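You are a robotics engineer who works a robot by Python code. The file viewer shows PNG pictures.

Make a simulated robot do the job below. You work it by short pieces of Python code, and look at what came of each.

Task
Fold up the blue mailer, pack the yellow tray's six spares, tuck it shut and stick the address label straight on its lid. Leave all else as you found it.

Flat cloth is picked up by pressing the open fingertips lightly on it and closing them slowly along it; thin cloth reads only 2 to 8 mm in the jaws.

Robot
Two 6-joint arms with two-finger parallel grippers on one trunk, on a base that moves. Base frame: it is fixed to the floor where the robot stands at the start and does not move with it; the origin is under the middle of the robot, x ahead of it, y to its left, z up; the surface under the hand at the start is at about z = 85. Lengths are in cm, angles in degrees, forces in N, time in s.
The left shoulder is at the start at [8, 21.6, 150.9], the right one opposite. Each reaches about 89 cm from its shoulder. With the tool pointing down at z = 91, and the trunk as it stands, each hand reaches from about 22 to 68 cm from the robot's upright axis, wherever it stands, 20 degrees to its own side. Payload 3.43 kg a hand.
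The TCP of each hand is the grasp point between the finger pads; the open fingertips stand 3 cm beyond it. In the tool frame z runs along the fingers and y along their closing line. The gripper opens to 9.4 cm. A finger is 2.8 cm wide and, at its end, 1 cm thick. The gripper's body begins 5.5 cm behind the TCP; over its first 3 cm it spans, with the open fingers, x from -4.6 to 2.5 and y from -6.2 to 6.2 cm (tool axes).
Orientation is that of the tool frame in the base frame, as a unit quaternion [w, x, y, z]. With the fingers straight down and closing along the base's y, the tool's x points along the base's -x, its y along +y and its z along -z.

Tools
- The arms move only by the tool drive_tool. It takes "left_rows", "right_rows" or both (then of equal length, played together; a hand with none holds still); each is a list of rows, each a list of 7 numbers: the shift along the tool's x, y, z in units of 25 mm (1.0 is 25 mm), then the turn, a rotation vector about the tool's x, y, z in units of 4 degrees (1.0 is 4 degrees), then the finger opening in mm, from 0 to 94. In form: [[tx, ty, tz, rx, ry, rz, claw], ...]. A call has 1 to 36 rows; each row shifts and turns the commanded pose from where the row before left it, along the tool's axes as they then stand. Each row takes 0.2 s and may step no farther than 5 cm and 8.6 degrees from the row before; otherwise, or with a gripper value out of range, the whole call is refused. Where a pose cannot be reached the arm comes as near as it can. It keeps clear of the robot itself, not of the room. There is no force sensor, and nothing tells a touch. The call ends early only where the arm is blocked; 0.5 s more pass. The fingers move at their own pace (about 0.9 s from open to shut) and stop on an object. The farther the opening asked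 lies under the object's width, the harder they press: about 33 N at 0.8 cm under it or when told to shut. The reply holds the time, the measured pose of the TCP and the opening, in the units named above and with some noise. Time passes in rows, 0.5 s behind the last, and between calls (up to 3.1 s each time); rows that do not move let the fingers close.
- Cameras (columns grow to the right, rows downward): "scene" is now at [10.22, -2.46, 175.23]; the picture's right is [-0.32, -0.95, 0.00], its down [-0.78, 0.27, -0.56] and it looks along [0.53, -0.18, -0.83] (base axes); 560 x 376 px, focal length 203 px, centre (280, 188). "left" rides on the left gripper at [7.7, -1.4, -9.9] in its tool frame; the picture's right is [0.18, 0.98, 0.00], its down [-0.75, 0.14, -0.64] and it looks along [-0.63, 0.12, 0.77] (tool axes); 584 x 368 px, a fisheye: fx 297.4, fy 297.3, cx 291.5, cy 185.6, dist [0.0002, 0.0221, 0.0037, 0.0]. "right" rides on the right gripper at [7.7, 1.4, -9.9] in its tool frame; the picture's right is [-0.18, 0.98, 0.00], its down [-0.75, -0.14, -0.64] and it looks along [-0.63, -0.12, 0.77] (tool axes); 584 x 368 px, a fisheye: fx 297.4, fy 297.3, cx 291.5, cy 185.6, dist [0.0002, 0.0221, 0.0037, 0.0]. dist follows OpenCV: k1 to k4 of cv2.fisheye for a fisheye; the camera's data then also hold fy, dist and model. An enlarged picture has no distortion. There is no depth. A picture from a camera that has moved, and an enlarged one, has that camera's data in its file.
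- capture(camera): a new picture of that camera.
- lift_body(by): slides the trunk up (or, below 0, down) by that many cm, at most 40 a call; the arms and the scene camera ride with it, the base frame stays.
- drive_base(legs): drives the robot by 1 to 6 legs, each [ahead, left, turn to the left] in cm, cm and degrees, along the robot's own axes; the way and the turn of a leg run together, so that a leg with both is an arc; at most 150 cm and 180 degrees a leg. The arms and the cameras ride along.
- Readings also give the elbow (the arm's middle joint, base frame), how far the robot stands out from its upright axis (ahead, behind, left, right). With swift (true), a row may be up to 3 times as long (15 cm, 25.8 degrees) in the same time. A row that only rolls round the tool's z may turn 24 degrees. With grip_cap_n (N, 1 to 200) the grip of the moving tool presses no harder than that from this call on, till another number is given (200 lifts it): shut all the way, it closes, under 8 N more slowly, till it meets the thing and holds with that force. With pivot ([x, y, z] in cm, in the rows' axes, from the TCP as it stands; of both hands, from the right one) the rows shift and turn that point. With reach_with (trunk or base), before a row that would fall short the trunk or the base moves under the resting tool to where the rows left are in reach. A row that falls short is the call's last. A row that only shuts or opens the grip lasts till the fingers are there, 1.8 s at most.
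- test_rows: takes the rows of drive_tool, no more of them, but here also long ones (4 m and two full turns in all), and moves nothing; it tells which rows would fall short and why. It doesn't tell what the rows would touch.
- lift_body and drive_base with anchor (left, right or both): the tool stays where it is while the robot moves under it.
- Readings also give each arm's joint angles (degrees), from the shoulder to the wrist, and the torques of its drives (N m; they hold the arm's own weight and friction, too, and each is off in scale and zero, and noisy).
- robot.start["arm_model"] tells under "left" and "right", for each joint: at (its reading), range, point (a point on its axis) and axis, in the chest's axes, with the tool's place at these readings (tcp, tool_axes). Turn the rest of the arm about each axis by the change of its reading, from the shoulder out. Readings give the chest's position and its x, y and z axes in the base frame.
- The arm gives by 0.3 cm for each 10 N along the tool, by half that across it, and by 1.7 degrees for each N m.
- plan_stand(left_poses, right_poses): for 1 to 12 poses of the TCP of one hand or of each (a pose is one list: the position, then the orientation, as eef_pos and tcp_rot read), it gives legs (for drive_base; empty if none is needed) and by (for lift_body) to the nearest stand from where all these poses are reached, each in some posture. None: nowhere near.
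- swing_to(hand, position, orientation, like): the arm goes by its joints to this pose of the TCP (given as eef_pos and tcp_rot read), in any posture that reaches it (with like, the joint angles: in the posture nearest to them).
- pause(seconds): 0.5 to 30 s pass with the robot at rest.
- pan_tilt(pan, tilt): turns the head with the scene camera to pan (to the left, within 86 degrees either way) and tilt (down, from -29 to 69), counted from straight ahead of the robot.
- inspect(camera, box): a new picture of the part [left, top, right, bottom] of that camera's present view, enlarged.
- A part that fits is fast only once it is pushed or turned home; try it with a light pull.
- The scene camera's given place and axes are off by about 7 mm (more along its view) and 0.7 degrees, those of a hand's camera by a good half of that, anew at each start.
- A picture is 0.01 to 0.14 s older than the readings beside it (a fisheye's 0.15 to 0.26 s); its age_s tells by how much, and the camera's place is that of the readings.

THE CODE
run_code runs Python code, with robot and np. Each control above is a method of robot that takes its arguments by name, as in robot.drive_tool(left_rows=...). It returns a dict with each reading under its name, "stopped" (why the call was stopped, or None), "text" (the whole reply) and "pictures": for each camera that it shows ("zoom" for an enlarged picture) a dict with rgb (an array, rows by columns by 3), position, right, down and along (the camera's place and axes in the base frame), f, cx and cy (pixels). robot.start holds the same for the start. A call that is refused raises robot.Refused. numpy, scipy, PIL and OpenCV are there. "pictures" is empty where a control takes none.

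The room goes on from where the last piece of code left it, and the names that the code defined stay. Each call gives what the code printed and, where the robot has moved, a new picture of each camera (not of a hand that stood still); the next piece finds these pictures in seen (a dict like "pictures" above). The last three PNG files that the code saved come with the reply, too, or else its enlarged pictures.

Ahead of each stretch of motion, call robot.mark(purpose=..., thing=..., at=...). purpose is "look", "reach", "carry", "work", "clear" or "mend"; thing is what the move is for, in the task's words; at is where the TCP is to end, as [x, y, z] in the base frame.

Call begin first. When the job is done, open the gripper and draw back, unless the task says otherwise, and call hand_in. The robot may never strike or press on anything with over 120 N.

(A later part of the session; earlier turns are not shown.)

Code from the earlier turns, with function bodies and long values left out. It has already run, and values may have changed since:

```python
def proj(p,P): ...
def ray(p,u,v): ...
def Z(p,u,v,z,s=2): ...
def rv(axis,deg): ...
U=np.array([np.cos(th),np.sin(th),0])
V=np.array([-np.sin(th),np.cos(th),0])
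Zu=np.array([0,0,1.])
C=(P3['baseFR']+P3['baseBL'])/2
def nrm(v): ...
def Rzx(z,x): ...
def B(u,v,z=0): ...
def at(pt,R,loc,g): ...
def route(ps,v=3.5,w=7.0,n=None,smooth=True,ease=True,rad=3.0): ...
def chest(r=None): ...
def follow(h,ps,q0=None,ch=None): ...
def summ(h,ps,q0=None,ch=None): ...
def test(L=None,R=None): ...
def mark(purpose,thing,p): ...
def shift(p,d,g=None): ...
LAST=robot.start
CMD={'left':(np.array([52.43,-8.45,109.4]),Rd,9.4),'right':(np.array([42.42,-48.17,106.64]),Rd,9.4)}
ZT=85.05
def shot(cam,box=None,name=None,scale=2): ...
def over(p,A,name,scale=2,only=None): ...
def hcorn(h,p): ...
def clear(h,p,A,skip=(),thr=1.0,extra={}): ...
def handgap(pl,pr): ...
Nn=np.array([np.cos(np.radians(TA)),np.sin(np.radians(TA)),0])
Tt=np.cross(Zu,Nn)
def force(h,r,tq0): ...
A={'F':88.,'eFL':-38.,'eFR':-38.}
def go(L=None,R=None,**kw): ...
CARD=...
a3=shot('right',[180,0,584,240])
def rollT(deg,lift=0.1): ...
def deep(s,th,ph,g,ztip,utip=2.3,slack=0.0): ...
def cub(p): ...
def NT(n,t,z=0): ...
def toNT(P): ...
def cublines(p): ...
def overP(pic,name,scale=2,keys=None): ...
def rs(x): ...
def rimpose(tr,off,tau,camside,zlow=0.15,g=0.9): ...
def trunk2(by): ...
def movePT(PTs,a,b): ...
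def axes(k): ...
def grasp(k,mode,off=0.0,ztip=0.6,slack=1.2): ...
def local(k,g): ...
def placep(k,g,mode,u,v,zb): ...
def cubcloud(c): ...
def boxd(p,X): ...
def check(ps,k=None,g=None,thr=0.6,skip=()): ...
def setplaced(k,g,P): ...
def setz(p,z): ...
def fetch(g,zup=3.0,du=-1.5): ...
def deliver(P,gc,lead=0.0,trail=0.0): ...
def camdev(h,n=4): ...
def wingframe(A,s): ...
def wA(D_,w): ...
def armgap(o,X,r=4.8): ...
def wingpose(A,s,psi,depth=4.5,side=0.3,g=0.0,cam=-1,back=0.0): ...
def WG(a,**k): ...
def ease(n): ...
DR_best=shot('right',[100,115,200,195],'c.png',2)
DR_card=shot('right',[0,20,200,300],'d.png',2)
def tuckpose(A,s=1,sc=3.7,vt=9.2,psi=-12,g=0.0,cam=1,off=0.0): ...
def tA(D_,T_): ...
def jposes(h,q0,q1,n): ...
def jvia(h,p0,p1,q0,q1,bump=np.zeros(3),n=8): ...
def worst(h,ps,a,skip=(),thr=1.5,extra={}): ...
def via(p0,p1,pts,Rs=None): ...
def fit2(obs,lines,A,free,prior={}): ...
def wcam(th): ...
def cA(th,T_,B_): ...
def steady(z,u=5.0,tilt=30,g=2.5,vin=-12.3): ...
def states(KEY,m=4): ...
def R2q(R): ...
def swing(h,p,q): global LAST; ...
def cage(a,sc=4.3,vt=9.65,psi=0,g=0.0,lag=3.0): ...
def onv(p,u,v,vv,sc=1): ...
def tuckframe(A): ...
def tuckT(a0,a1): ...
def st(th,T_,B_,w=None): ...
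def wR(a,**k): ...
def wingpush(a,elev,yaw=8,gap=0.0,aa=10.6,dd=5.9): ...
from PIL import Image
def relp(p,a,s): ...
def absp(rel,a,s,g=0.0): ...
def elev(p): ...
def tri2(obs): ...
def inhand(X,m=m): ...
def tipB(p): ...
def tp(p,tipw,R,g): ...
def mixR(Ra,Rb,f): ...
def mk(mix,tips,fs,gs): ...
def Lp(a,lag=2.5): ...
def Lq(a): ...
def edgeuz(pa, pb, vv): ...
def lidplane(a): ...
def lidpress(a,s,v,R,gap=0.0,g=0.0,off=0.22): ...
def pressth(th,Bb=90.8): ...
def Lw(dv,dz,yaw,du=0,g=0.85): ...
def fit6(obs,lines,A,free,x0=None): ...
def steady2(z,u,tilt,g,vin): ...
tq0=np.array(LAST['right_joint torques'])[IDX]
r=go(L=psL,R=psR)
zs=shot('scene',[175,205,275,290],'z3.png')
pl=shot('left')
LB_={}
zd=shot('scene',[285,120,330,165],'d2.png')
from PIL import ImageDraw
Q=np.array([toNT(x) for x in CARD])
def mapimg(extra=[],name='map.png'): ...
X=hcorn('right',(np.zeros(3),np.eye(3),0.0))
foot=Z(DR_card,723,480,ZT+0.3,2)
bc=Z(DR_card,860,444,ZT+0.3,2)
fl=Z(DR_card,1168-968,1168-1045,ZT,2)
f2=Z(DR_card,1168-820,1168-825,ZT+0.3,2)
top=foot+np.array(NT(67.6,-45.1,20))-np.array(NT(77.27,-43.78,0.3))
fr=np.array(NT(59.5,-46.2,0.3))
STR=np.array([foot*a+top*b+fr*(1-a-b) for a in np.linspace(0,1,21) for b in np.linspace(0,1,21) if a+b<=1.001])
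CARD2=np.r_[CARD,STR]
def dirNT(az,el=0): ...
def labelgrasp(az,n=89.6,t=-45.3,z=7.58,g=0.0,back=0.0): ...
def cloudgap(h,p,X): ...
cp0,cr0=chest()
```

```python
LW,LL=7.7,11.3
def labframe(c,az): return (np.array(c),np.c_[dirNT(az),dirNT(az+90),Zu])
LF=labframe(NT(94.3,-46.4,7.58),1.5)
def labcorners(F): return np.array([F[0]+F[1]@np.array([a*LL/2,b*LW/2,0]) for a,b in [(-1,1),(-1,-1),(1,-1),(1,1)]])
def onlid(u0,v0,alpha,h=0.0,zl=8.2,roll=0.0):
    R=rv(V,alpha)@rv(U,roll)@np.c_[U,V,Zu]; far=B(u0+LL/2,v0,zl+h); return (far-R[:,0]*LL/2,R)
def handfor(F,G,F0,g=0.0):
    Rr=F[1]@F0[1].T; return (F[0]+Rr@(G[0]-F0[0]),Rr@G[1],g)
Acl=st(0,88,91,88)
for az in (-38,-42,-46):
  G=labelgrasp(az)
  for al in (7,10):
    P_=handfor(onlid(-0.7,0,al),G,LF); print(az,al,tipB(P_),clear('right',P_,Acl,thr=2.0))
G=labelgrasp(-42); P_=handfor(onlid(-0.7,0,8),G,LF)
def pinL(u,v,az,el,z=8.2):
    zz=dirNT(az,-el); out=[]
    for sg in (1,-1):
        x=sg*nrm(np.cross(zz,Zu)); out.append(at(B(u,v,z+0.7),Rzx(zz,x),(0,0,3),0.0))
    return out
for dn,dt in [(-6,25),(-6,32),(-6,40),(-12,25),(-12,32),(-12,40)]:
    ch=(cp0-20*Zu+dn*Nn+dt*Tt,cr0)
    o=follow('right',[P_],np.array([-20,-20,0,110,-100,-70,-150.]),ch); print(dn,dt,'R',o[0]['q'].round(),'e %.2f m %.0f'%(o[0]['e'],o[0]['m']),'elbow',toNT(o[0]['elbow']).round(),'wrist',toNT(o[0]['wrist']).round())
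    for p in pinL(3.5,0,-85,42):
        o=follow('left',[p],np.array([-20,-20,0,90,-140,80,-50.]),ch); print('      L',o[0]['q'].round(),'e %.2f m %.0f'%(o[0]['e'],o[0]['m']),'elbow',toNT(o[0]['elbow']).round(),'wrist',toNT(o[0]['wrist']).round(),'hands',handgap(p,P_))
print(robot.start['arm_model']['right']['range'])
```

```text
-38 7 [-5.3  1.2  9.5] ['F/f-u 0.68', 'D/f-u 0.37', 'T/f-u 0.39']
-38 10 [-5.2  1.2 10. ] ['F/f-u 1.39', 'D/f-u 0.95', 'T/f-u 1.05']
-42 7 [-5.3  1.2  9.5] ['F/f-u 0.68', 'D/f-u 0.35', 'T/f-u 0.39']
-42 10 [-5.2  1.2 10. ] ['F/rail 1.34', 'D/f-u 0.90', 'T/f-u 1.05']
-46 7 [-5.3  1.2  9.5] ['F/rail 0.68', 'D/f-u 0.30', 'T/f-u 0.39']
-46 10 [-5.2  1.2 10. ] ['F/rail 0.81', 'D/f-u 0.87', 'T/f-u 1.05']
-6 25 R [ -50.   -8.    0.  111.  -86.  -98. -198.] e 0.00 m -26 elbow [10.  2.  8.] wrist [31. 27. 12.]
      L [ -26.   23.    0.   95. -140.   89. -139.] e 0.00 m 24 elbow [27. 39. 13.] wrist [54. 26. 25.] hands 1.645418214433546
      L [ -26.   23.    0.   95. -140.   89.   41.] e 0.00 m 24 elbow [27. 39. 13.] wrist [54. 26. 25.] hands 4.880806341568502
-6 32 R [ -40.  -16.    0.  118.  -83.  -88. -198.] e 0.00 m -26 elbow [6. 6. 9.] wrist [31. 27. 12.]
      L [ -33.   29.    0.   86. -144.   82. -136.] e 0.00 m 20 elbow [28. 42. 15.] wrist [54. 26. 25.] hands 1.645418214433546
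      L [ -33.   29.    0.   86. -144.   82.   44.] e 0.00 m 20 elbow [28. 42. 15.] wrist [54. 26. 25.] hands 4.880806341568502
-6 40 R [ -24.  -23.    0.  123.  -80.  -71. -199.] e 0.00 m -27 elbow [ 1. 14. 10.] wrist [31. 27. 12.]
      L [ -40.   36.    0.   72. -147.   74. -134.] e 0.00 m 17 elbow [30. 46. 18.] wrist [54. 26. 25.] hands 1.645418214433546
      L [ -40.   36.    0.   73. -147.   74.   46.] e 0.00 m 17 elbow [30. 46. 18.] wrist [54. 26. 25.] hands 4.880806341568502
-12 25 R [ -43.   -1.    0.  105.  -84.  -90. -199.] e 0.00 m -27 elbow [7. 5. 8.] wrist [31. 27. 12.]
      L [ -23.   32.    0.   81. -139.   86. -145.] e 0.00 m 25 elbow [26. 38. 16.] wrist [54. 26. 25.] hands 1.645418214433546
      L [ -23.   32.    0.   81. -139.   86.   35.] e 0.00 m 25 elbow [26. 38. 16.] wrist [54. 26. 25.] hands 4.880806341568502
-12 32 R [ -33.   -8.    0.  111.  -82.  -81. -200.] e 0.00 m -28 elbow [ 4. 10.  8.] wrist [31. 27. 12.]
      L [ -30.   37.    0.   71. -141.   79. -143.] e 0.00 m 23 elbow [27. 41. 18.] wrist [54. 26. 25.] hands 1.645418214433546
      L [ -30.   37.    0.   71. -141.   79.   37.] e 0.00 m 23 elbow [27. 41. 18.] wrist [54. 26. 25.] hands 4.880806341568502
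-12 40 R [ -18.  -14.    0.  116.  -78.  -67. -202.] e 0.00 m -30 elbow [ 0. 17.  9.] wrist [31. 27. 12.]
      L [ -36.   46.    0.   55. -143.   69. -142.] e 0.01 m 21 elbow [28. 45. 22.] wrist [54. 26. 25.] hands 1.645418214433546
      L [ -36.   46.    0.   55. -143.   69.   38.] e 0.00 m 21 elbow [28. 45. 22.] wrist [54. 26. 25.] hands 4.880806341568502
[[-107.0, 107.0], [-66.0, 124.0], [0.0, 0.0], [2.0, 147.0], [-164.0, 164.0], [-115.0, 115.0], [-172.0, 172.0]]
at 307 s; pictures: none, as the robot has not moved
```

```python
pr=shot('right')
obs=[(zs,2,[('D',2,287,539),('D',3,290,239),('F',6,358,643),('F',5,316,619),('F',1,880,436),('F',0,888,469),('oL',2,267,258),('F',3,603,531)]),
     (pr,2,[('oR',0,719,174),('oR',3,325,252),('F',1,792,291)]),
     (pl,2,[('oL',2,168,130),('oL',3,171,301),('D',2,594,190),('D',1,717,106)])]
lines=[(0,'D',0,3,735,113),(2,'oL',0,3,443,497)]
s=fit2(obs,lines,A,['B','D','F'],{})
print(180-A['B']-A['D'],toNT(C))
def Rpin(az,el): zz=dirNT(az,-el); return Rzx(zz,nrm(Zu-zz*(zz@Zu)))
cL=CMD['left']; tL=cL[0]+3*cL[1][:,2]
PK=at(NT(48,30,33),Rpin(-40,18),(0,0,3),0.0)
w1=at(tL+1.6*V-0.9*U+1.0*Zu,rv(Zu,6)@cL[1],(0,0,3),0.8); w2=at(tL+4*V-1*U+7*Zu,mixR(w1[1],PK[1],0.35),(0,0,3),0.4)
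psL=route([cL,w1,w2,PK],v=3.5,w=7.5); summ('left',psL); print(worst('left',psL,A,thr=1.5),[round(x['q'][5]) for x in follow('left',psL)])
cR=CMD['right']; Rp=rv(U,12)@Rzx(-Zu,-V)
th=180-A['B']-A['D']
Pp=lidpress(A,13.6,-1.5,Rp,gap=0.2)
w1=shift(cR,5.5*Zu-0.5*V); w1=(w1[0],mixR(cR[1],Rp,0.4),1.5)
w2=at(B(-4,-9.5,14.3),Rp,(0,0,3),0.0)
psR=route([cR,w1,w2,shift(Pp,1.2*Zu-0.8*V),Pp],v=3.0); summ('right',psR); print(worst('right',psR[1:-1],A,thr=1.5),len(psR),len(psL))
arc=[lidpress(st(t,88,A['B'],88),13.6,-1.5,Rp) for t in (13,10,7,4,2,1)]
print([tipB(p).tolist() for p in arc]); summ('right',psR+arc)
```

```text
pose [ 52.6   -0.97 -11.96] moved [-0.08  0.29  0.98  0.14] +- [0.13 0.13 0.29] {'B': (85.5, 0.9), 'D': (78.6, 1.1), 'F': (85.7, 0.8)} maxres 2.5
15.891515800151055 [51.84  8.91  0.  ]
left 10 rows err 0.00 margin 0@1 dq 11 elbowz 113 wristz 96 minJ6 106 q@ [  55.   -6.   75. -103.  115. -104.] qend [  59.  -11.  129. -102.  106.  -65.]
{'F/f+': (1.44, 0), 'oL/f+': (1.12, 0), 'sL/f-': (1.15, 0), 'iL/f+': (1.46, 0)} [115, 115, 114, 113, 112, 110, 109, 107, 106, 106]
right 8 rows err 0.01 margin 7@2 dq 4 elbowz 113 wristz 117 minJ6 100 q@ [ -26.   -1.  112.    8. -108.  -60.] qend [ -40.    8.  100.    9. -100.  -47.]
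{'D/f-': (0.71, 0), 'wR/f+': (0.74, 0), 'D/f+': (1.19, 5)} 8 10
[[-4.3, -0.1, 11.6], [-4.4, -0.1, 10.8], [-4.6, -0.1, 10.1], [-4.7, -0.1, 9.3], [-4.7, -0.1, 8.8], [-4.7, -0.1, 8.6]]
right 14 rows err 0.01 margin 7@2 dq 4 elbowz 113 wristz 117 minJ6 93 q@ [ -26.   -1.  112.    8. -108.  -60.] qend [-41.   6.  95.   9. -93. -47.]
at 307 s; pictures: none, as the robot has not moved
```

```python
w1L=at(tL+1.3*V-1.0*U+1.0*Zu,rv(Zu,9)@cL[1],(0,0,3),0.8); w2L=at(tL+3.5*V-1*U+7*Zu,mixR(w1L[1],PK[1],0.45),(0,0,3),0.4)
psL=route([cL,w1L,w2L,PK],v=3.0,w=7.5); print([round(x['q'][5],1) for x in follow('left',psL)])
psRR=psR+arc
psL+=[psL[-1]]*(len(psRR)-len(psL))
print([round(handgap(a_,b_),1) for a_,b_ in zip(psL,psRR)][:3]); test(L=psL,R=psRR)
mark('work','lid of the mailer, pressed shut',psRR[-1][0])
r=go(L=psL,R=psRR)
print(force('right',r,tq0))
zs=shot('scene',[175,205,275,290],'z3.png'); pl=shot('left'); pr=shot('right')
a3=st(1,88,A['B'],88)
over(pr,a3,'o_r.png',2,only=['T','F','oR','D']); over(pl,a3,'o_l.png',2,only=['F','oL','D'])
```

```text
[np.float64(114.0), np.float64(113.0), np.float64(111.8), np.float64(110.8), np.float64(109.9), np.float64(108.9), np.float64(108.0), np.float64(107.3), np.float64(106.6), np.float64(106.2), np.float64(106.1)]
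[23.0, 24.5, 24.5]
left hand would fall short: row 4, 5, 6, 7, 8, 9, 10, 11 (row 4: the arm would meet the robot's body; short by 1.6 cm and 2.0 degrees; another posture of the arm reaches the last pose; with reach_with the robot looks for a place from which the rows are in reach)
left hand would fall short: row 4, 5, 6, 7, 8, 9, 10, 11 (row 4: the arm would meet the robot's body; short by 1.6 cm and 2.0 degrees; another posture of the arm reaches the last pose; with reach_with the robot looks for a place from which the rows are in reach)
Traceback (most recent call last):
  File "code248", line 7, in <module>
    r=go(L=psL,R=psRR)
  File "code47", line 14, in go
    if not ok(L,R): raise RuntimeError('not sent')
                    ^^^^^^^^^^^^^^^^^^^^^^^^^^^^^^
RuntimeError: not sent
at 307 s; pictures: scene
```

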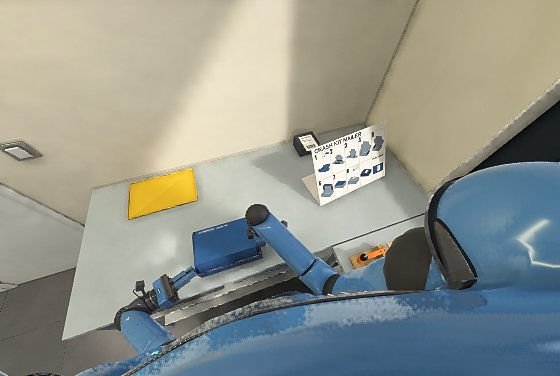

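```python
PK=at(NT(60,25,33),Rpin(-48,18),(0,0,3),0.0)
w1L=at(tL+1.3*V+0.1*U+1.6*Zu,rv(Zu,5)@cL[1],(0,0,3),0.8); w2L=at(tL+2.6*V+3*U+8*Zu,mixR(w1L[1],PK[1],0.35),(0,0,3),0.4)
psL=route([cL,w1L,w2L,PK],v=3.0,w=7.5); o=follow('left',psL); print([round(x['q'][5],1) for x in o],[round(x['q'][0]) for x in o],worst('left',psL,A,thr=1.5))
psL+=[psL[-1]]*(len(psRR)-len(psL))
test(L=psL,R=psRR)
```

```text
[np.float64(114.1), np.float64(112.8), np.float64(110.9), np.float64(108.5), np.float64(105.8), np.float64(103.1), np.float64(100.5), np.float64(98.2), np.float64(96.2), np.float64(94.5), np.float64(93.5), np.float64(93.1)] [50, 51, 51, 50, 48, 46, 44, 42, 40, 38, 36, 36] {'oL/f-': (1.49, 0)}
every row is in reach
at 307 s; pictures: scene
```

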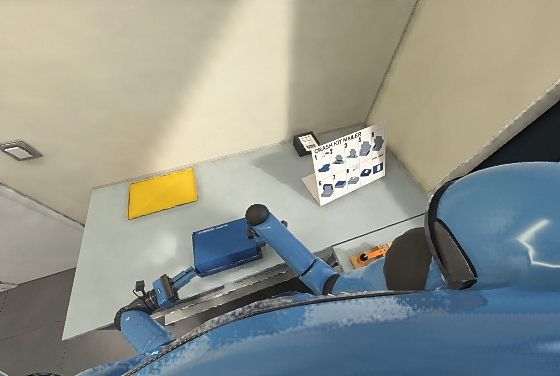

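```python
print(min(handgap(a_,b_) for a_,b_ in zip(psL,psRR)))
mark('work','lid of the mailer, pressed shut',psRR[-1][0])
r=go(L=psL,R=psRR)
print(force('right',r,tq0))
zs=shot('scene',[175,205,275,290],'z3.png'); pl=shot('left'); pr=shot('right')
a3=st(1,88,A['B'],88)
over(pr,a3,'o_r.png',2,only=['T','F','oR','D']); over(pl,a3,'o_l.png',2,only=['F','oL','D'])
```

```text
13.289863750110285
left B [ 5.87 18.47 33.83] dev [-0.    0.14 -0.1 ] rot 0.8 open 0.01 tq [-1.81  8.68  7.5   1.07 -0.42  0.1 ]
right B [-4.86 -0.9  11.32] dev [-0.17 -0.15 -0.17] rot 0.4 open 0.02 tq [ 0.61  7.58  7.03 -0.13 -0.17 -0.01]
[-0.28 -1.21 -0.84]
at 311 s; pictures: scene, right, left, z3.png, o_r.png, o_l.png
```

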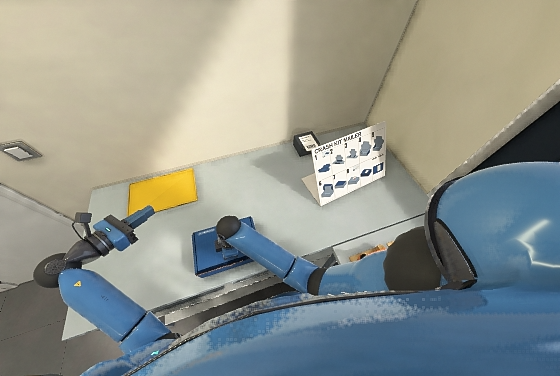

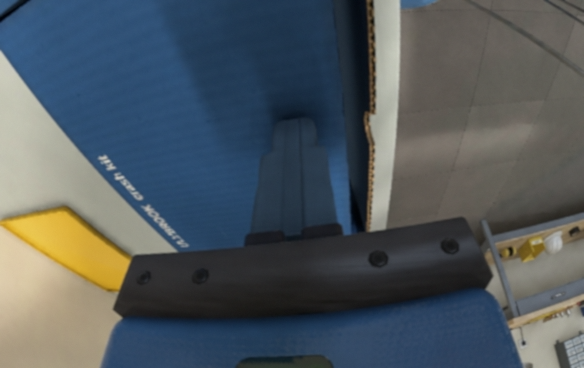

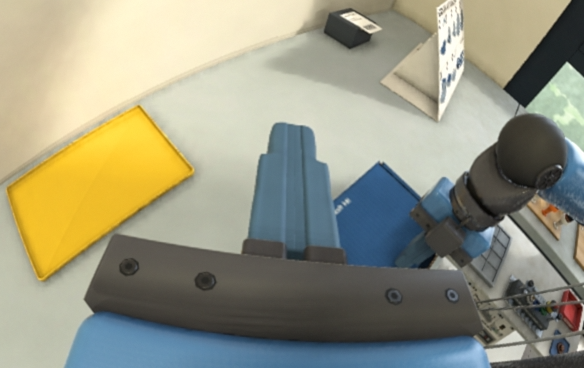

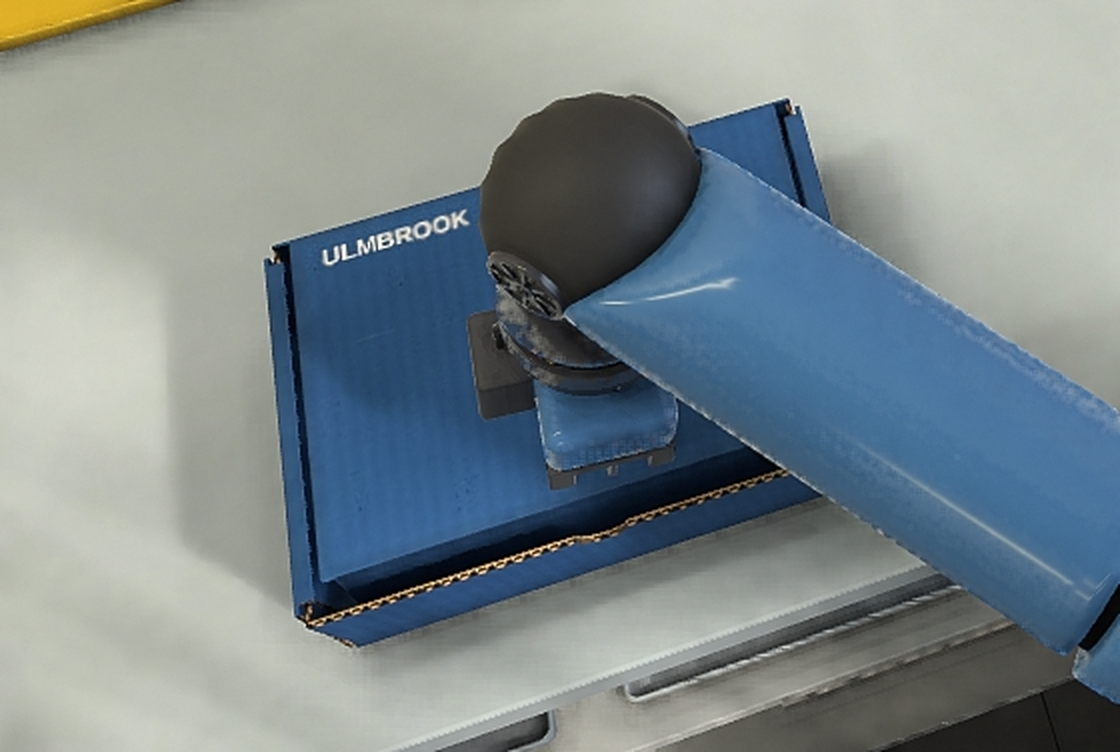

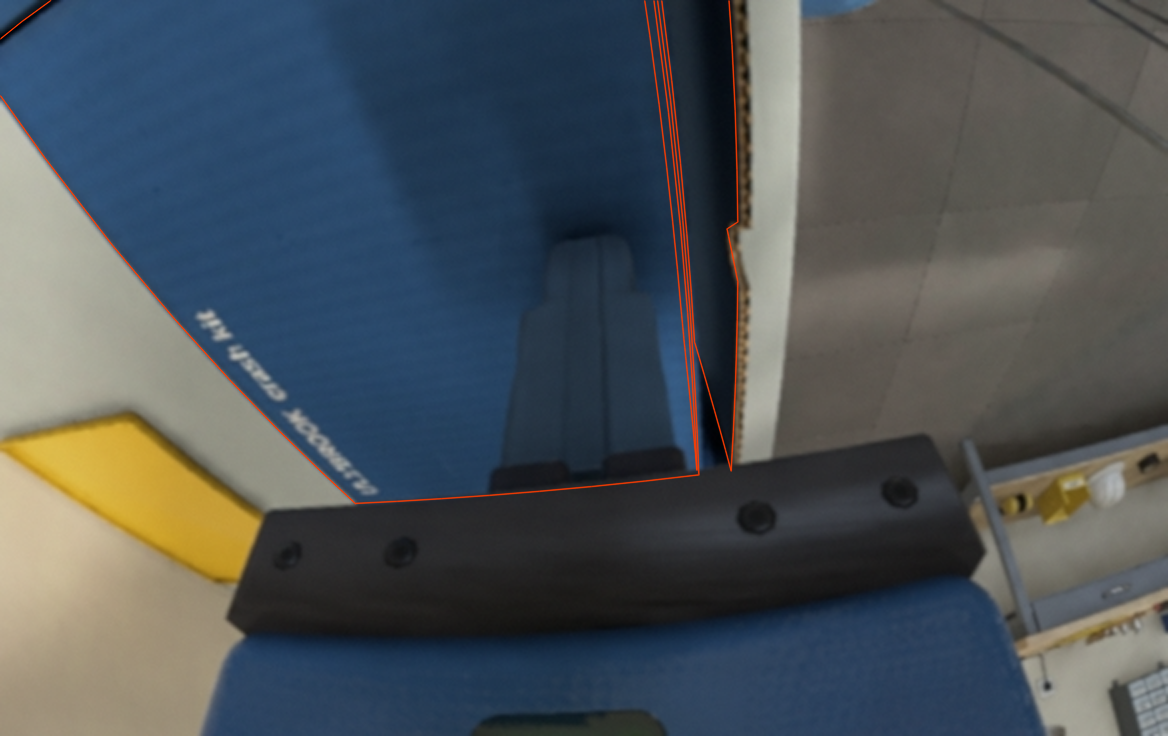

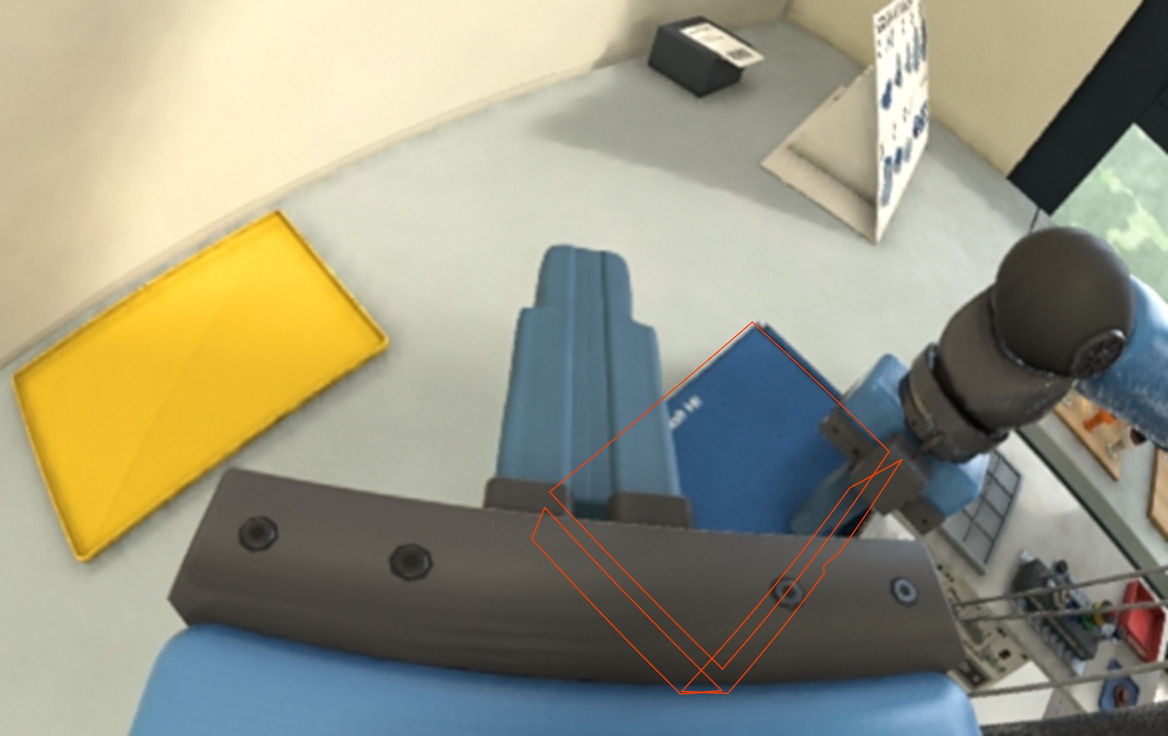

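```python
A.update(st(0,84,85.6,88))
cR=CMD['right']
dn=shift(cR,-0.55*Zu)
up=at(B(-3,-5,18),rv(V,-18)@cR[1],(0,0,3),0.0)
psR=[shift(cR,-0.3*Zu),dn,dn]+route([dn,shift(dn,2*Zu),up],v=3.0)
summ('right',psR); qU=follow('right',psR)[-1]['q']
AZ=-42
for n_,t_,z_ in [(68,-18,29),(70,-22,29),(72,-25,28.5)]:
    M_=labelgrasp(AZ,n_,t_,z_,g=1.0)
    o=follow('right',[M_],np.array([-10,10,0,90,80,50,10.])); qM=o[0]['q']
    J=[(p,R,1.0) for p,R in jposes('right',qU,qM,12)]
    print(qM.round(),'card',min(cloudgap('right',p,CARD2)[1] for p in J),'box',worst('right',J,A,thr=5),'L',round(min(handgap(CMD['left'],p) for p in J),1))
    print('  ',[toNT(p[0]+3*p[1][:,2]).round().astype(int).tolist() for p in J[::2]])
    ch=(cp0-20.5*Zu,cr0); M2=shift(M_,-20.5*Zu)
    PG=labelgrasp(AZ,g=2.0,back=4.5)
    ps=route([M2,labelgrasp(AZ,g=2.0,back=13),PG]); o=follow('right',ps,qM,ch)
    print('   approach',min(cloudgap('right',p,CARD2)[1] for p in ps),round(armgap(o,CARD2),1),worst('right',ps,A,thr=5),min(toNT(x['elbow'])[2] for x in o).round(1),min(x['q'][5] for x in o).round(),o[-1]['q'].round())
```

```text
right 9 rows err 0.00 margin 18@6 dq 6 elbowz 113 wristz 116 minJ6 92 q@ [-41.  -0. 113.   1. -97. -49.] qend [-41.  -3. 120.  -3. -96. -51.]
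[-30.   4.   0.  92.  92.  72.  -7.] card 16.2 box {} L 5.5
   [[49, 4, 18], [53, 14, 22], [58, 18, 30], [63, 15, 38], [69, 6, 41], [71, -7, 38], [68, -18, 29]]
   approach 2.4 6.1 {'base/wrist': (3.32, 3), 'F/wrist': (1.34, 0), 'B/cam': (0.53, 0), 'D/wrist': (-3.94, 0), 'T/wrist': (0.93, 0), 'eFR/wrist': (-3.08, 0), 'eBR/wrist': (-3.08, 0), 'wR/wrist': (-4.02, 0), 'oR/wrist': (-4.07, 0), 'sR/wrist': (-3.99, 0), 'iR/wrist': (-4.07, 0), 'table/rail': (2.38, 8), 'B/stalk': (1.11, 1), 'B/wrist': (2.54, 2)} 8.4 37.0 [ 6. 29.  0. 56. 83. 37.  9.]
[-23.   4.   0.  92.  93.  66.  -7.] card 11.8 box {} L 7.0
   [[49, 4, 18], [53, 13, 22], [59, 17, 29], [65, 13, 37], [70, 3, 40], [73, -10, 37], [70, -22, 29]]
   approach 2.4 6.1 {'base/wrist': (3.51, 1), 'B/wrist': (2.61, 0), 'D/wrist': (-1.44, 0), 'eFR/wrist': (-0.43, 0), 'eBR/wrist': (-2.0, 0), 'wR/wrist': (-1.56, 0), 'oR/wrist': (-2.27, 0), 'sR/wrist': (-2.28, 0), 'iR/wrist': (-1.87, 0), 'table/rail': (2.38, 6)} 8.5 37.0 [ 6. 29.  0. 56. 83. 37.  9.]
[-18.   6.   0.  90.  93.  60.  -6.] card 8.6 box {} L 8.1
   [[49, 4, 18], [54, 12, 22], [60, 16, 29], [66, 12, 36], [72, 2, 39], [75, -12, 36], [72, -25, 29]]
   approach 2.4 6.1 {'base/wrist': (3.2, 0), 'B/wrist': (3.47, 0), 'D/wrist': (0.75, 0), 'eFR/wrist': (2.98, 0), 'eBR/wrist': (0.03, 0), 'wR/wrist': (0.67, 0), 'oR/wrist': (-0.19, 0), 'sR/wrist': (-0.22, 0), 'iR/wrist': (0.28, 0), 'table/rail': (2.38, 5)} 8.7 37.0 [ 6. 29.  0. 56. 83. 37.  9.]
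at 311 s; pictures: none, as the robot has not moved
```

```python
M_=labelgrasp(AZ,71,-22,37,g=2.0)
qM=follow('right',[M_],np.array([-10,10,0,90,80,50,10.]))[0]['q']; print(qM.round())
q0=follow('right',[dn])[-1]['q']; print(q0.round())
for qmid in ([-18,-2,0,104,15,-42,-28],[-14,2,0,98,20,-38,-22]):
    qmid=np.array(qmid,float); pm=jposes('right',qmid,qmid,1)[0]; pm=(pm[0],pm[1],2.0)
    w=at(B(-3.5,-3.5,13.5),mixR(dn[1],pm[1],0.12),(0,0,3),0.5)
    ps=[shift(cR,-0.3*Zu),dn,dn]+route([dn,shift(dn,2*Zu),w,pm],v=4.0,w=8)
    print(toNT(pm[0]+3*pm[1][:,2]).round(),len(ps),worst('right',ps[5:],A,thr=3)); summ('right',ps)
    qe=follow('right',ps)[-1]['q']
    J=[(p,R,2.0) for p,R in jposes('right',qe,qM,12)]
    print('card',min(cloudgap('right',p,CARD2)[1] for p in J),'L',round(min(handgap(CMD['left'],p) for p in J+ps),1),[toNT(p[0]+3*p[1][:,2]).round().astype(int).tolist() for p in J[::2]])
ch=(cp0-20.5*Zu,cr0); M2=shift(M_,-20.5*Zu)
ps=route([M2,shift(labelgrasp(AZ,g=2.0,back=14),2.5*Zu),labelgrasp(AZ,g=2.0,back=8),PG]); o=follow('right',ps,qM,ch)
print('approach',min(cloudgap('right',p,CARD2)[1] for p in ps),round(armgap(o,CARD2),1),worst('right',[M2]+ps,A,thr=5),[toNT(x['elbow']).round().tolist() for x in o[::3]],min(x['q'][5] for x in o).round())
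L2=shift(CMD['left'],-20.5*Zu); print(clear('left',L2,A,thr=6),toNT(np.array(LAST['left_elbow']))-[0,0,20.5])
```

```text
[-23.   7.   0. 103.  99.  67. -22.]
[-41.   6.   0.  94.   9. -92. -47.]
[68. -1. 20.] 14 {}
right 14 rows err 0.00 margin 19@4 dq 8 elbowz 113 wristz 116 minJ6 42 q@ [-37.   3. 105.  10. -96. -46.] qend [-18.  -2. 104.  15. -42. -28.]
card 13.6 L 17.4 [[68, -1, 20], [71, 2, 29], [72, 0, 38], [73, -5, 43], [73, -12, 45], [73, -18, 42], [71, -22, 37]]
[72. -3. 20.] 15 {}
right 15 rows err 0.00 margin 20@4 dq 8 elbowz 114 wristz 116 minJ6 38 q@ [-37.   2. 105.  10. -95. -46.] qend [-14.   2.  98.  20. -38. -22.]
card 13.6 L 17.4 [[72, -3, 20], [74, -1, 29], [75, -3, 37], [75, -7, 43], [75, -13, 44], [73, -19, 42], [71, -22, 37]]
approach 2.4 6.1 {'B/wrist': (3.89, 2), 'D/wrist': (2.63, 2), 'eFR/wrist': (4.44, 1), 'eBR/wrist': (2.35, 3), 'wR/wrist': (2.56, 2), 'oR/wrist': (1.87, 3), 'sR/wrist': (1.88, 3), 'iR/wrist': (2.29, 3), 'table/rail': (2.38, 9)} [[25.0, -19.0, 9.0], [27.0, -20.0, 9.0], [32.0, -22.0, 11.0], [38.0, -24.0, 14.0]] 37.0
['B/f+ 5.10', 'D/f+ 5.34', 'eBL/f+ 4.99', 'wL/f+ 5.35', 'oL/f+ 4.50', 'sL/f+ 4.51', 'iL/f+ 4.89'] [21.05 24.15  8.36]
at 311 s; pictures: none, as the robot has not moved
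```

```python
qmid=np.array([-18,-2,0,104,15,-42,-28.]); pm=jposes('right',qmid,qmid,1)[0]; pm=(pm[0],pm[1],2.0)
w=at(B(-3.5,-3.5,13.5),mixR(dn[1],pm[1],0.12),(0,0,3),0.5)
mark('work','lid of the mailer, pressed home',dn[0])
r=go(R=[shift(cR,-0.3*Zu),dn]); print(force('right',r,tq0))
mark('clear','mailer, shut',pm[0])
r=go(R=route([dn,shift(dn,2*Zu),w,pm],v=4.0,w=8))
zs=shot('scene',[175,205,275,290],'z3.png'); pl=shot('left'); pr=shot('right')
zl=shot('left',[320,140,480,280],'z1.png')
```

```text
right B [-4.89 -0.96 10.88] dev [-0.2  -0.2  -0.06] rot 0.4 open 0.02 tq [ 0.01  8.53  6.93 -0.07  0.1   0.  ]
[ 0.33  0.16 -1.66]
right B [ 13.76 -10.82  21.4 ] dev [-0.2  -0.14 -0.25] rot 0.4 open 2.04 tq [0.04 9.1  8.65 0.16 1.26 0.03]
at 315 s; pictures: scene, right, z3.png, z1.png
```

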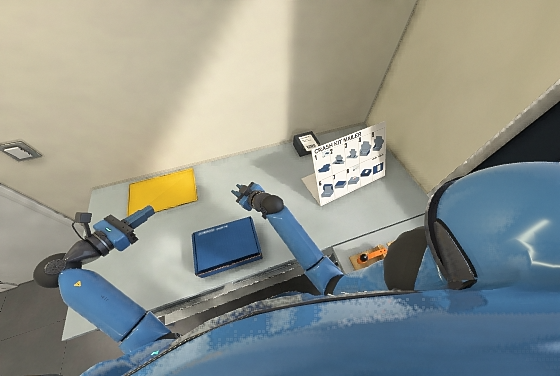

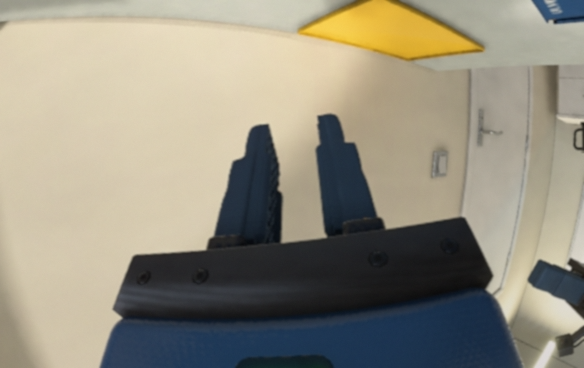

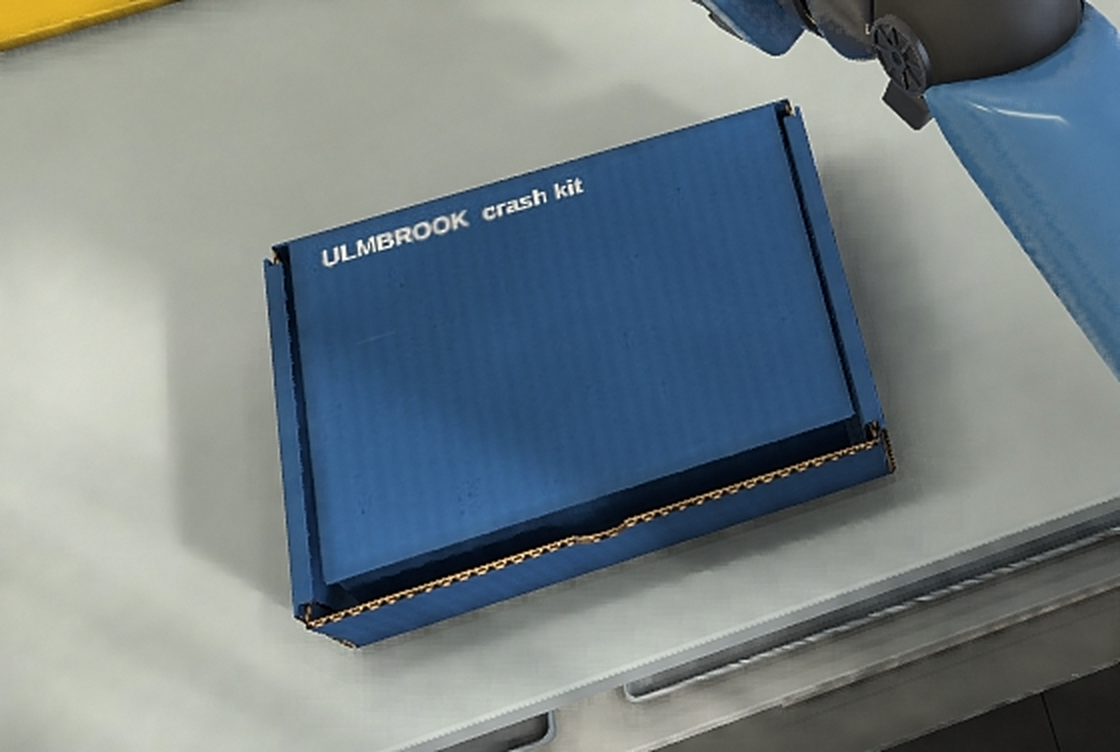

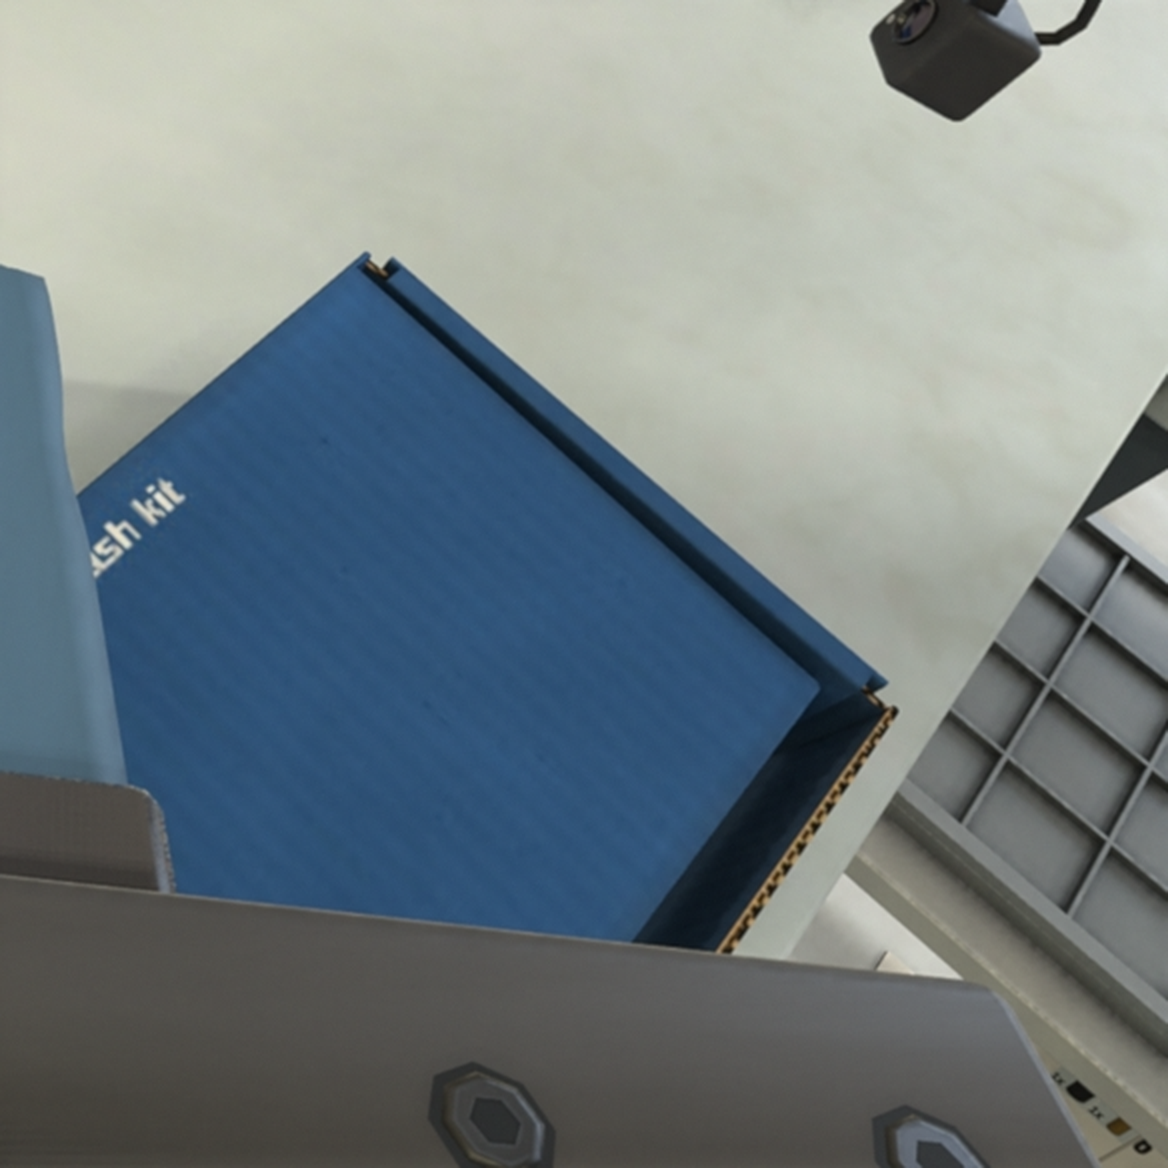

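```python
obs=[(zs,2,[('D',2,327,584),('D',1,853,414),('D',0,775,106),('D',3,289,243),('F',6,358,646),('F',5,313,626),('F',1,882,438),('F',0,889,472),('oL',2,266,261),('oR',2,801,107),('F',3,603,535)]),
     (zl,2,[('D',1,820,686),('B',1,367,254),('oR',2,395,258),('oR',1,887,683),('F',1,894,709)])]
s=fit2(obs,[(1,'F',1,2,725,950),(1,'D',1,2,635,941),(1,'D',0,3,78,495)],A,['B','D','F'],{}); print(180-A['B']-A['D'],toNT(C))
mark('reach','address label',labelgrasp(AZ)[0])
r=swing('right',M_,qM)
trunk2(-20.5)
print(LAST['chest position'],LAST['right_joint angles'],toNT(np.array(LAST['right_elbow'])),toNT(np.array(LAST['left_elbow'])))
pr=shot('right'); zd=shot('scene',[270,70,350,150],'d2.png')
```

```text
pose [ 52.26  -0.79 -11.58] moved [-0.34  0.18  0.38  0.12] +- [0.22 0.25 0.3 ] {'B': (84.9, 0.5), 'D': (96.5, 0.6), 'F': (85.7, 0.6)} maxres 2.1
-1.4798706093740321 [51.48  9.02  0.  ]
None [-22.9, 7.3, 0.0, 103.5, 99.6, 66.5, -22.7]
left B [ 6.37 18.28 33.84] dev [ 0.01  0.09 -0.09] rot 0.8 open 0.01 tq [-2.61  8.96  7.61  1.08 -0.51  0.18]
right B [ 17.73 -28.79  36.97] dev [ 0.05 -0.02 -0.03] rot 0.2 open 2.04 tq [-0.34 10.19  8.42 -1.13 -0.44 -0.01]
None [9.36, -1.86, -10.9] [9.18, -1.75, 129.44]
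left B [ 6.37 18.25 13.34] dev [-0.02  0.02 -0.19] rot 0.8 open 0.01 tq [-2.45  8.82  7.35  1.02 -0.55  0.15]
right B [ 17.74 -28.81  16.66] dev [ 0.03 -0.07  0.06] rot 0.1 open 2.04 tq [ 0.07 10.44  8.01 -1.12 -0.42  0.12]
[9.18, -1.75, 129.44] [-22.8, 7.2, 0.0, 103.2, 99.4, 66.5, -22.4] [ 25.02 -18.36   9.28] [20.77 24.34  8.52]
at 321 s; pictures: scene, right, left, d2.png
```

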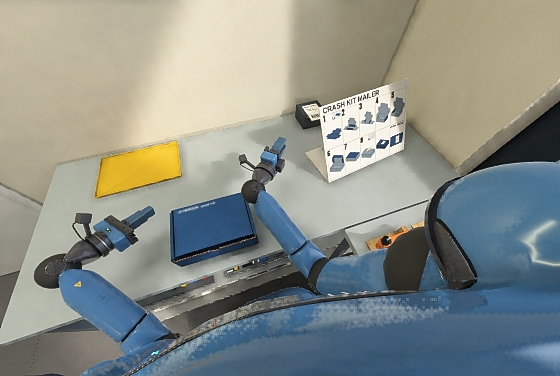

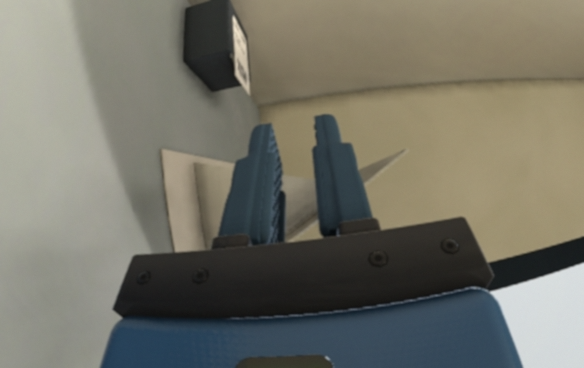

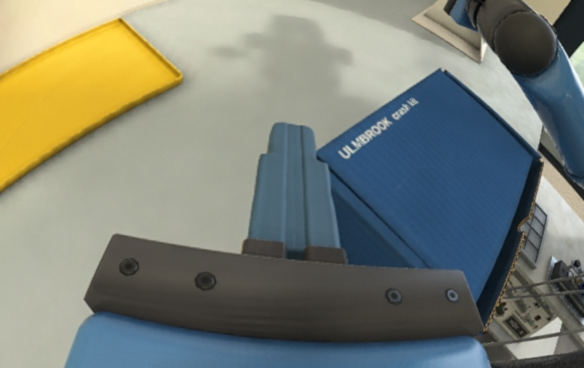

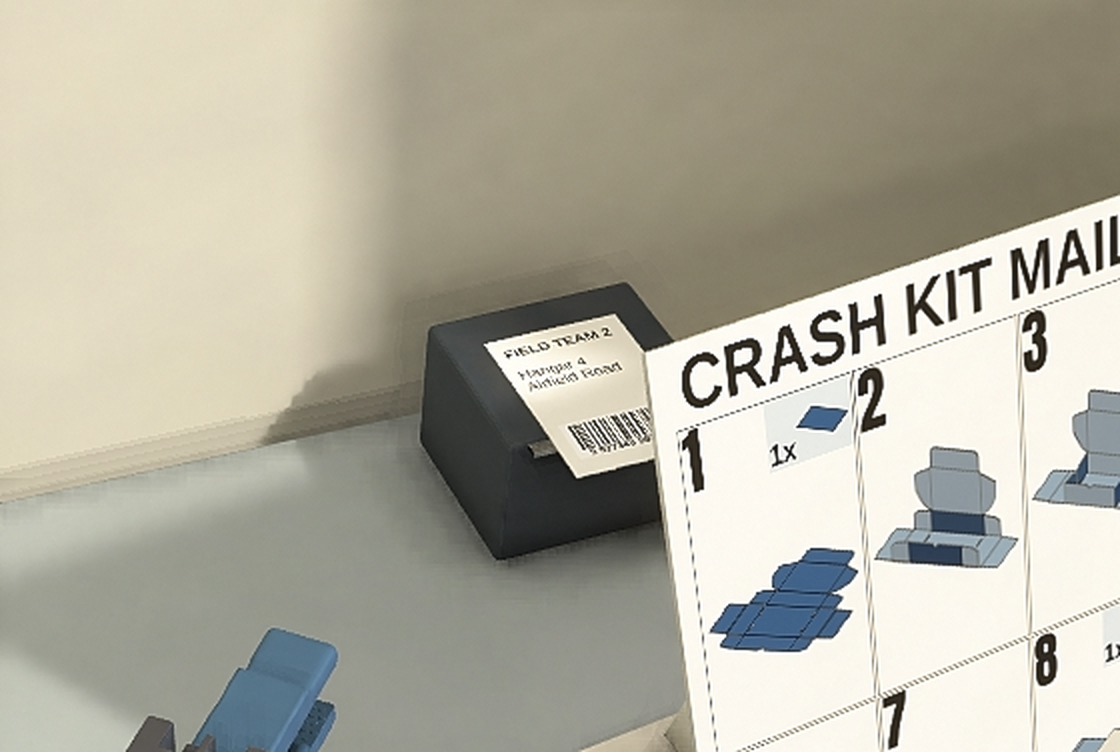

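```python
DR1=shot('right',[165,0,275,105],'d1.png')
im=Image.fromarray(pr['rgb']).resize((1168,736),Image.LANCZOS); d=ImageDraw.Draw(im)
for X in list(STR[::3])+[x for x in CARD if toNT(x)[1]>-39.5]:
    u,v=proj(pr,X[None])[0]*2; d.ellipse([u-1.5,v-1.5,u+1.5,v+1.5],fill='red')
for X in labcorners(LF):
    u,v=proj(pr,X[None])[0]*2; d.ellipse([u-2,v-2,u+2,v+2],fill='lime')
im.save('o_r.png')
cR=CMD['right']; PG=labelgrasp(AZ,g=2.2,back=4.2)
ps=route([cR,shift(labelgrasp(AZ,g=2.2,back=15),4.6*Zu),shift(labelgrasp(AZ,g=2.2,back=8.5),0.7*Zu),PG],v=3.0); o=follow('right',ps)
print([cloudgap('right',p,CARD2) for p in ps],round(armgap(o,CARD2),1),worst('right',ps,A,thr=5),[toNT(x['elbow']).round().tolist() for x in o[::3]]); test(R=ps)
```

```text
[('f+', 12.1), ('f+', 10.7), ('f+', 9.5), ('dark', 8.5), ('dark', 6.3), ('dark', 5.1), ('dark', 5.1), ('rail', 4.4), ('rail', 3.1), ('rail', 2.6), ('rail', 2.4)] 5.9 {'B/wrist': (4.22, 1), 'D/wrist': (3.27, 1), 'eFR/wrist': (4.67, 0), 'eBR/wrist': (2.93, 2), 'wR/wrist': (3.19, 1), 'oR/wrist': (2.49, 2), 'sR/wrist': (2.53, 2), 'iR/wrist': (2.79, 2), 'table/rail': (2.38, 10)} [[25.0, -19.0, 9.0], [27.0, -20.0, 9.0], [31.0, -21.0, 10.0], [37.0, -23.0, 14.0]]
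every row is in reach
at 321 s; pictures: scene, d1.png, o_r.png
```

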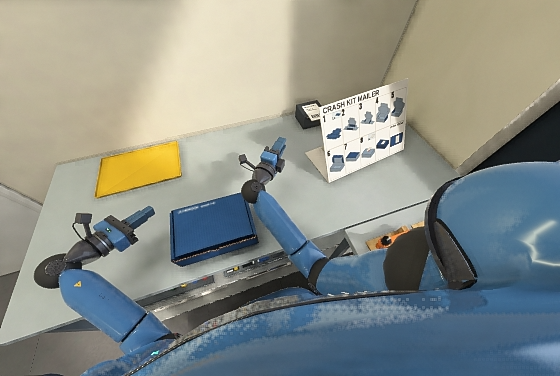

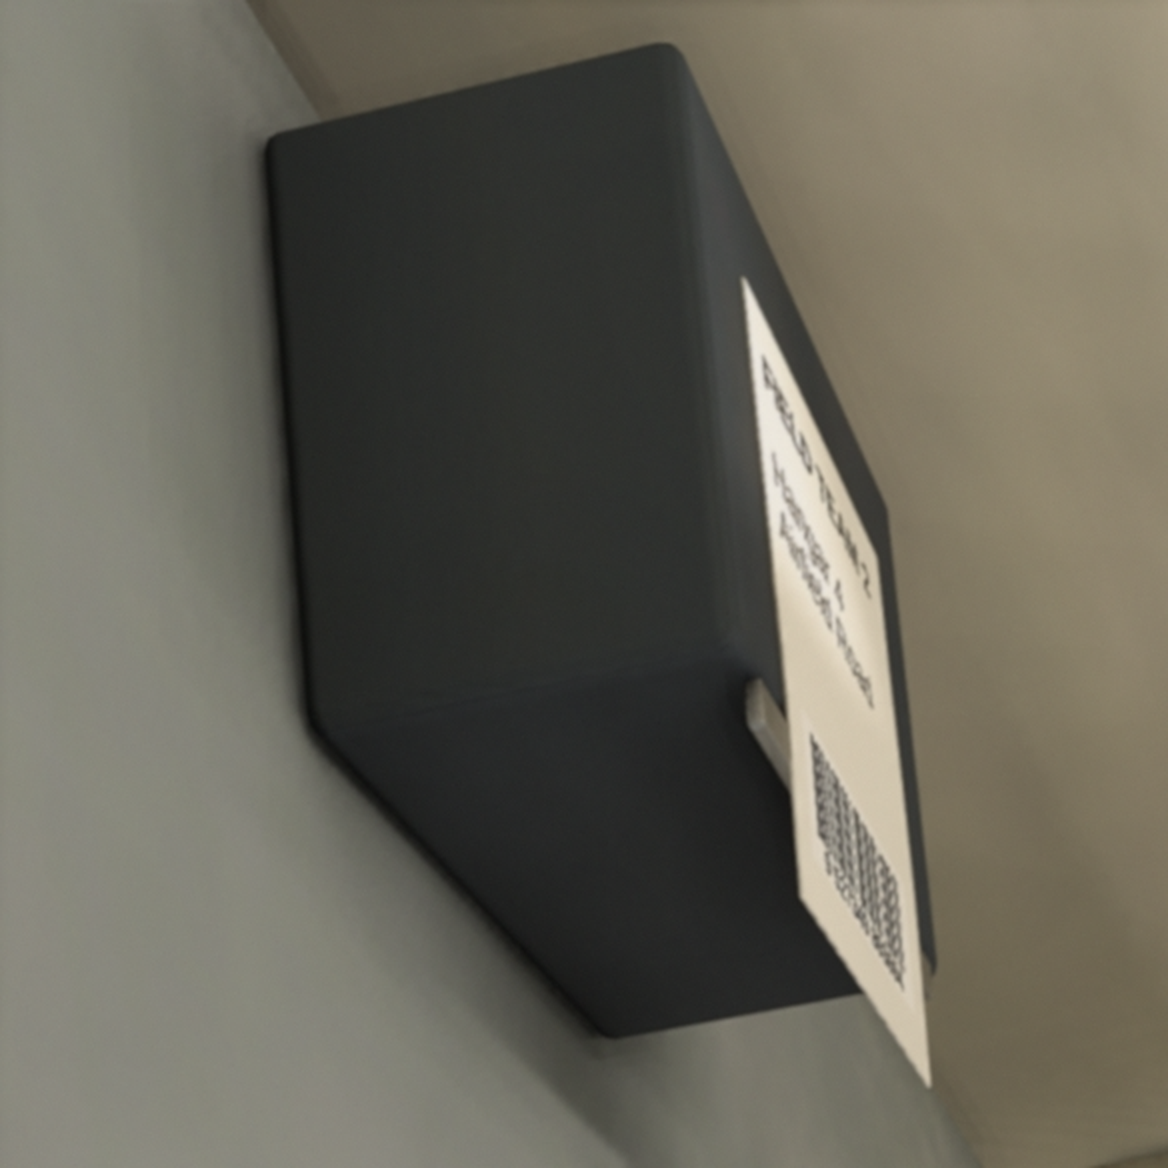

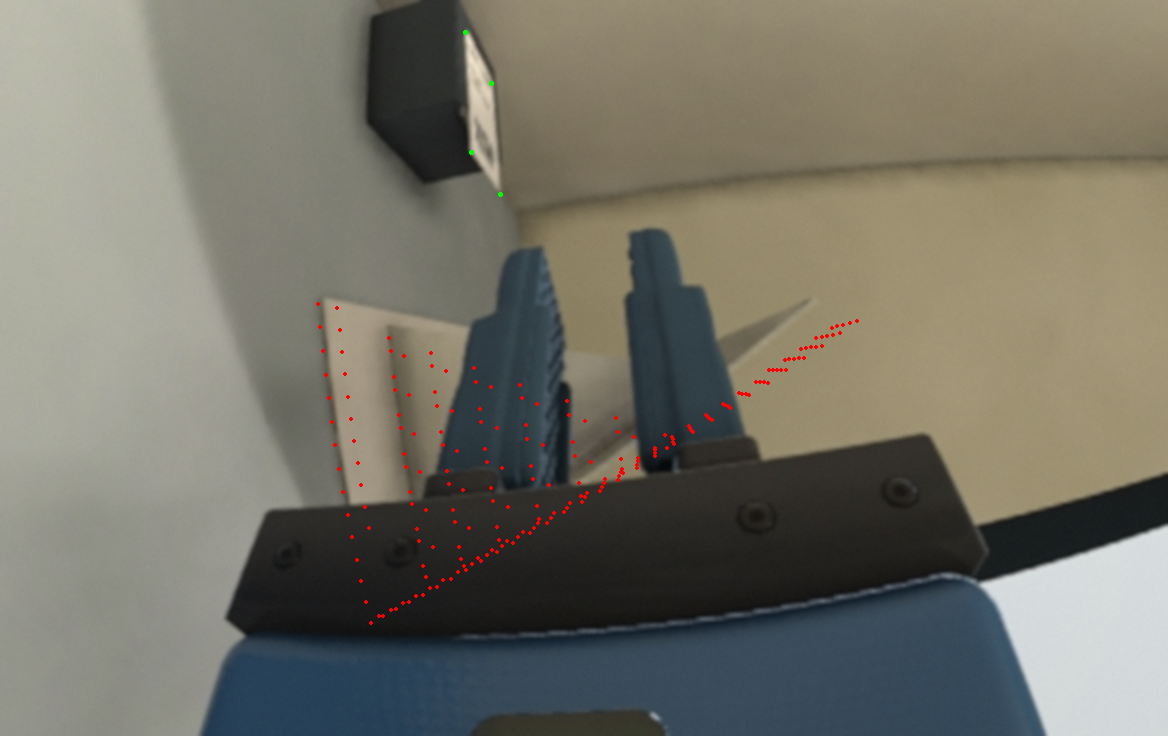

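```python
X,e=tri2([(DR_card,788,1016,2),(zd,645,350,2),(pr,818,298,2)]); print('top-left',toNT(X).round(1),e); TLc=X
def onplane(p,u,v,P0,n,sc=2):
    d=ray(p,u/sc,v/sc); o=np.array(p['position']); return o+d*((P0-o)@n)/(d@n)
ns=nrm(np.cross(foot-f2,Zu))
print([toNT(onplane(pr,u,v,foot,ns)).round(1) for u,v in [(390,328),(470,345),(600,358)]],[toNT(onplane(DR_card,1168-u,1168-v,foot,ns)).round(1) for u,v in [(447,686),(500,540),(549,415)]])
zc=shot('right',[150,130,420,260],'c1.png')
```

```text
top-left [ 72.9 -35.5  26.6] [0.19, 0.14, 0.07]
[array([ 77.1, -43.8,   0.4]), array([ 75. , -44.1,   6.1]), array([ 73. , -44.4,  14.6])] [array([ 77.2, -43.8,   0.5]), array([ 74.8, -44.1,   8.8]), array([ 73. , -44.3,  14.9])]
at 321 s; pictures: c1.png
```

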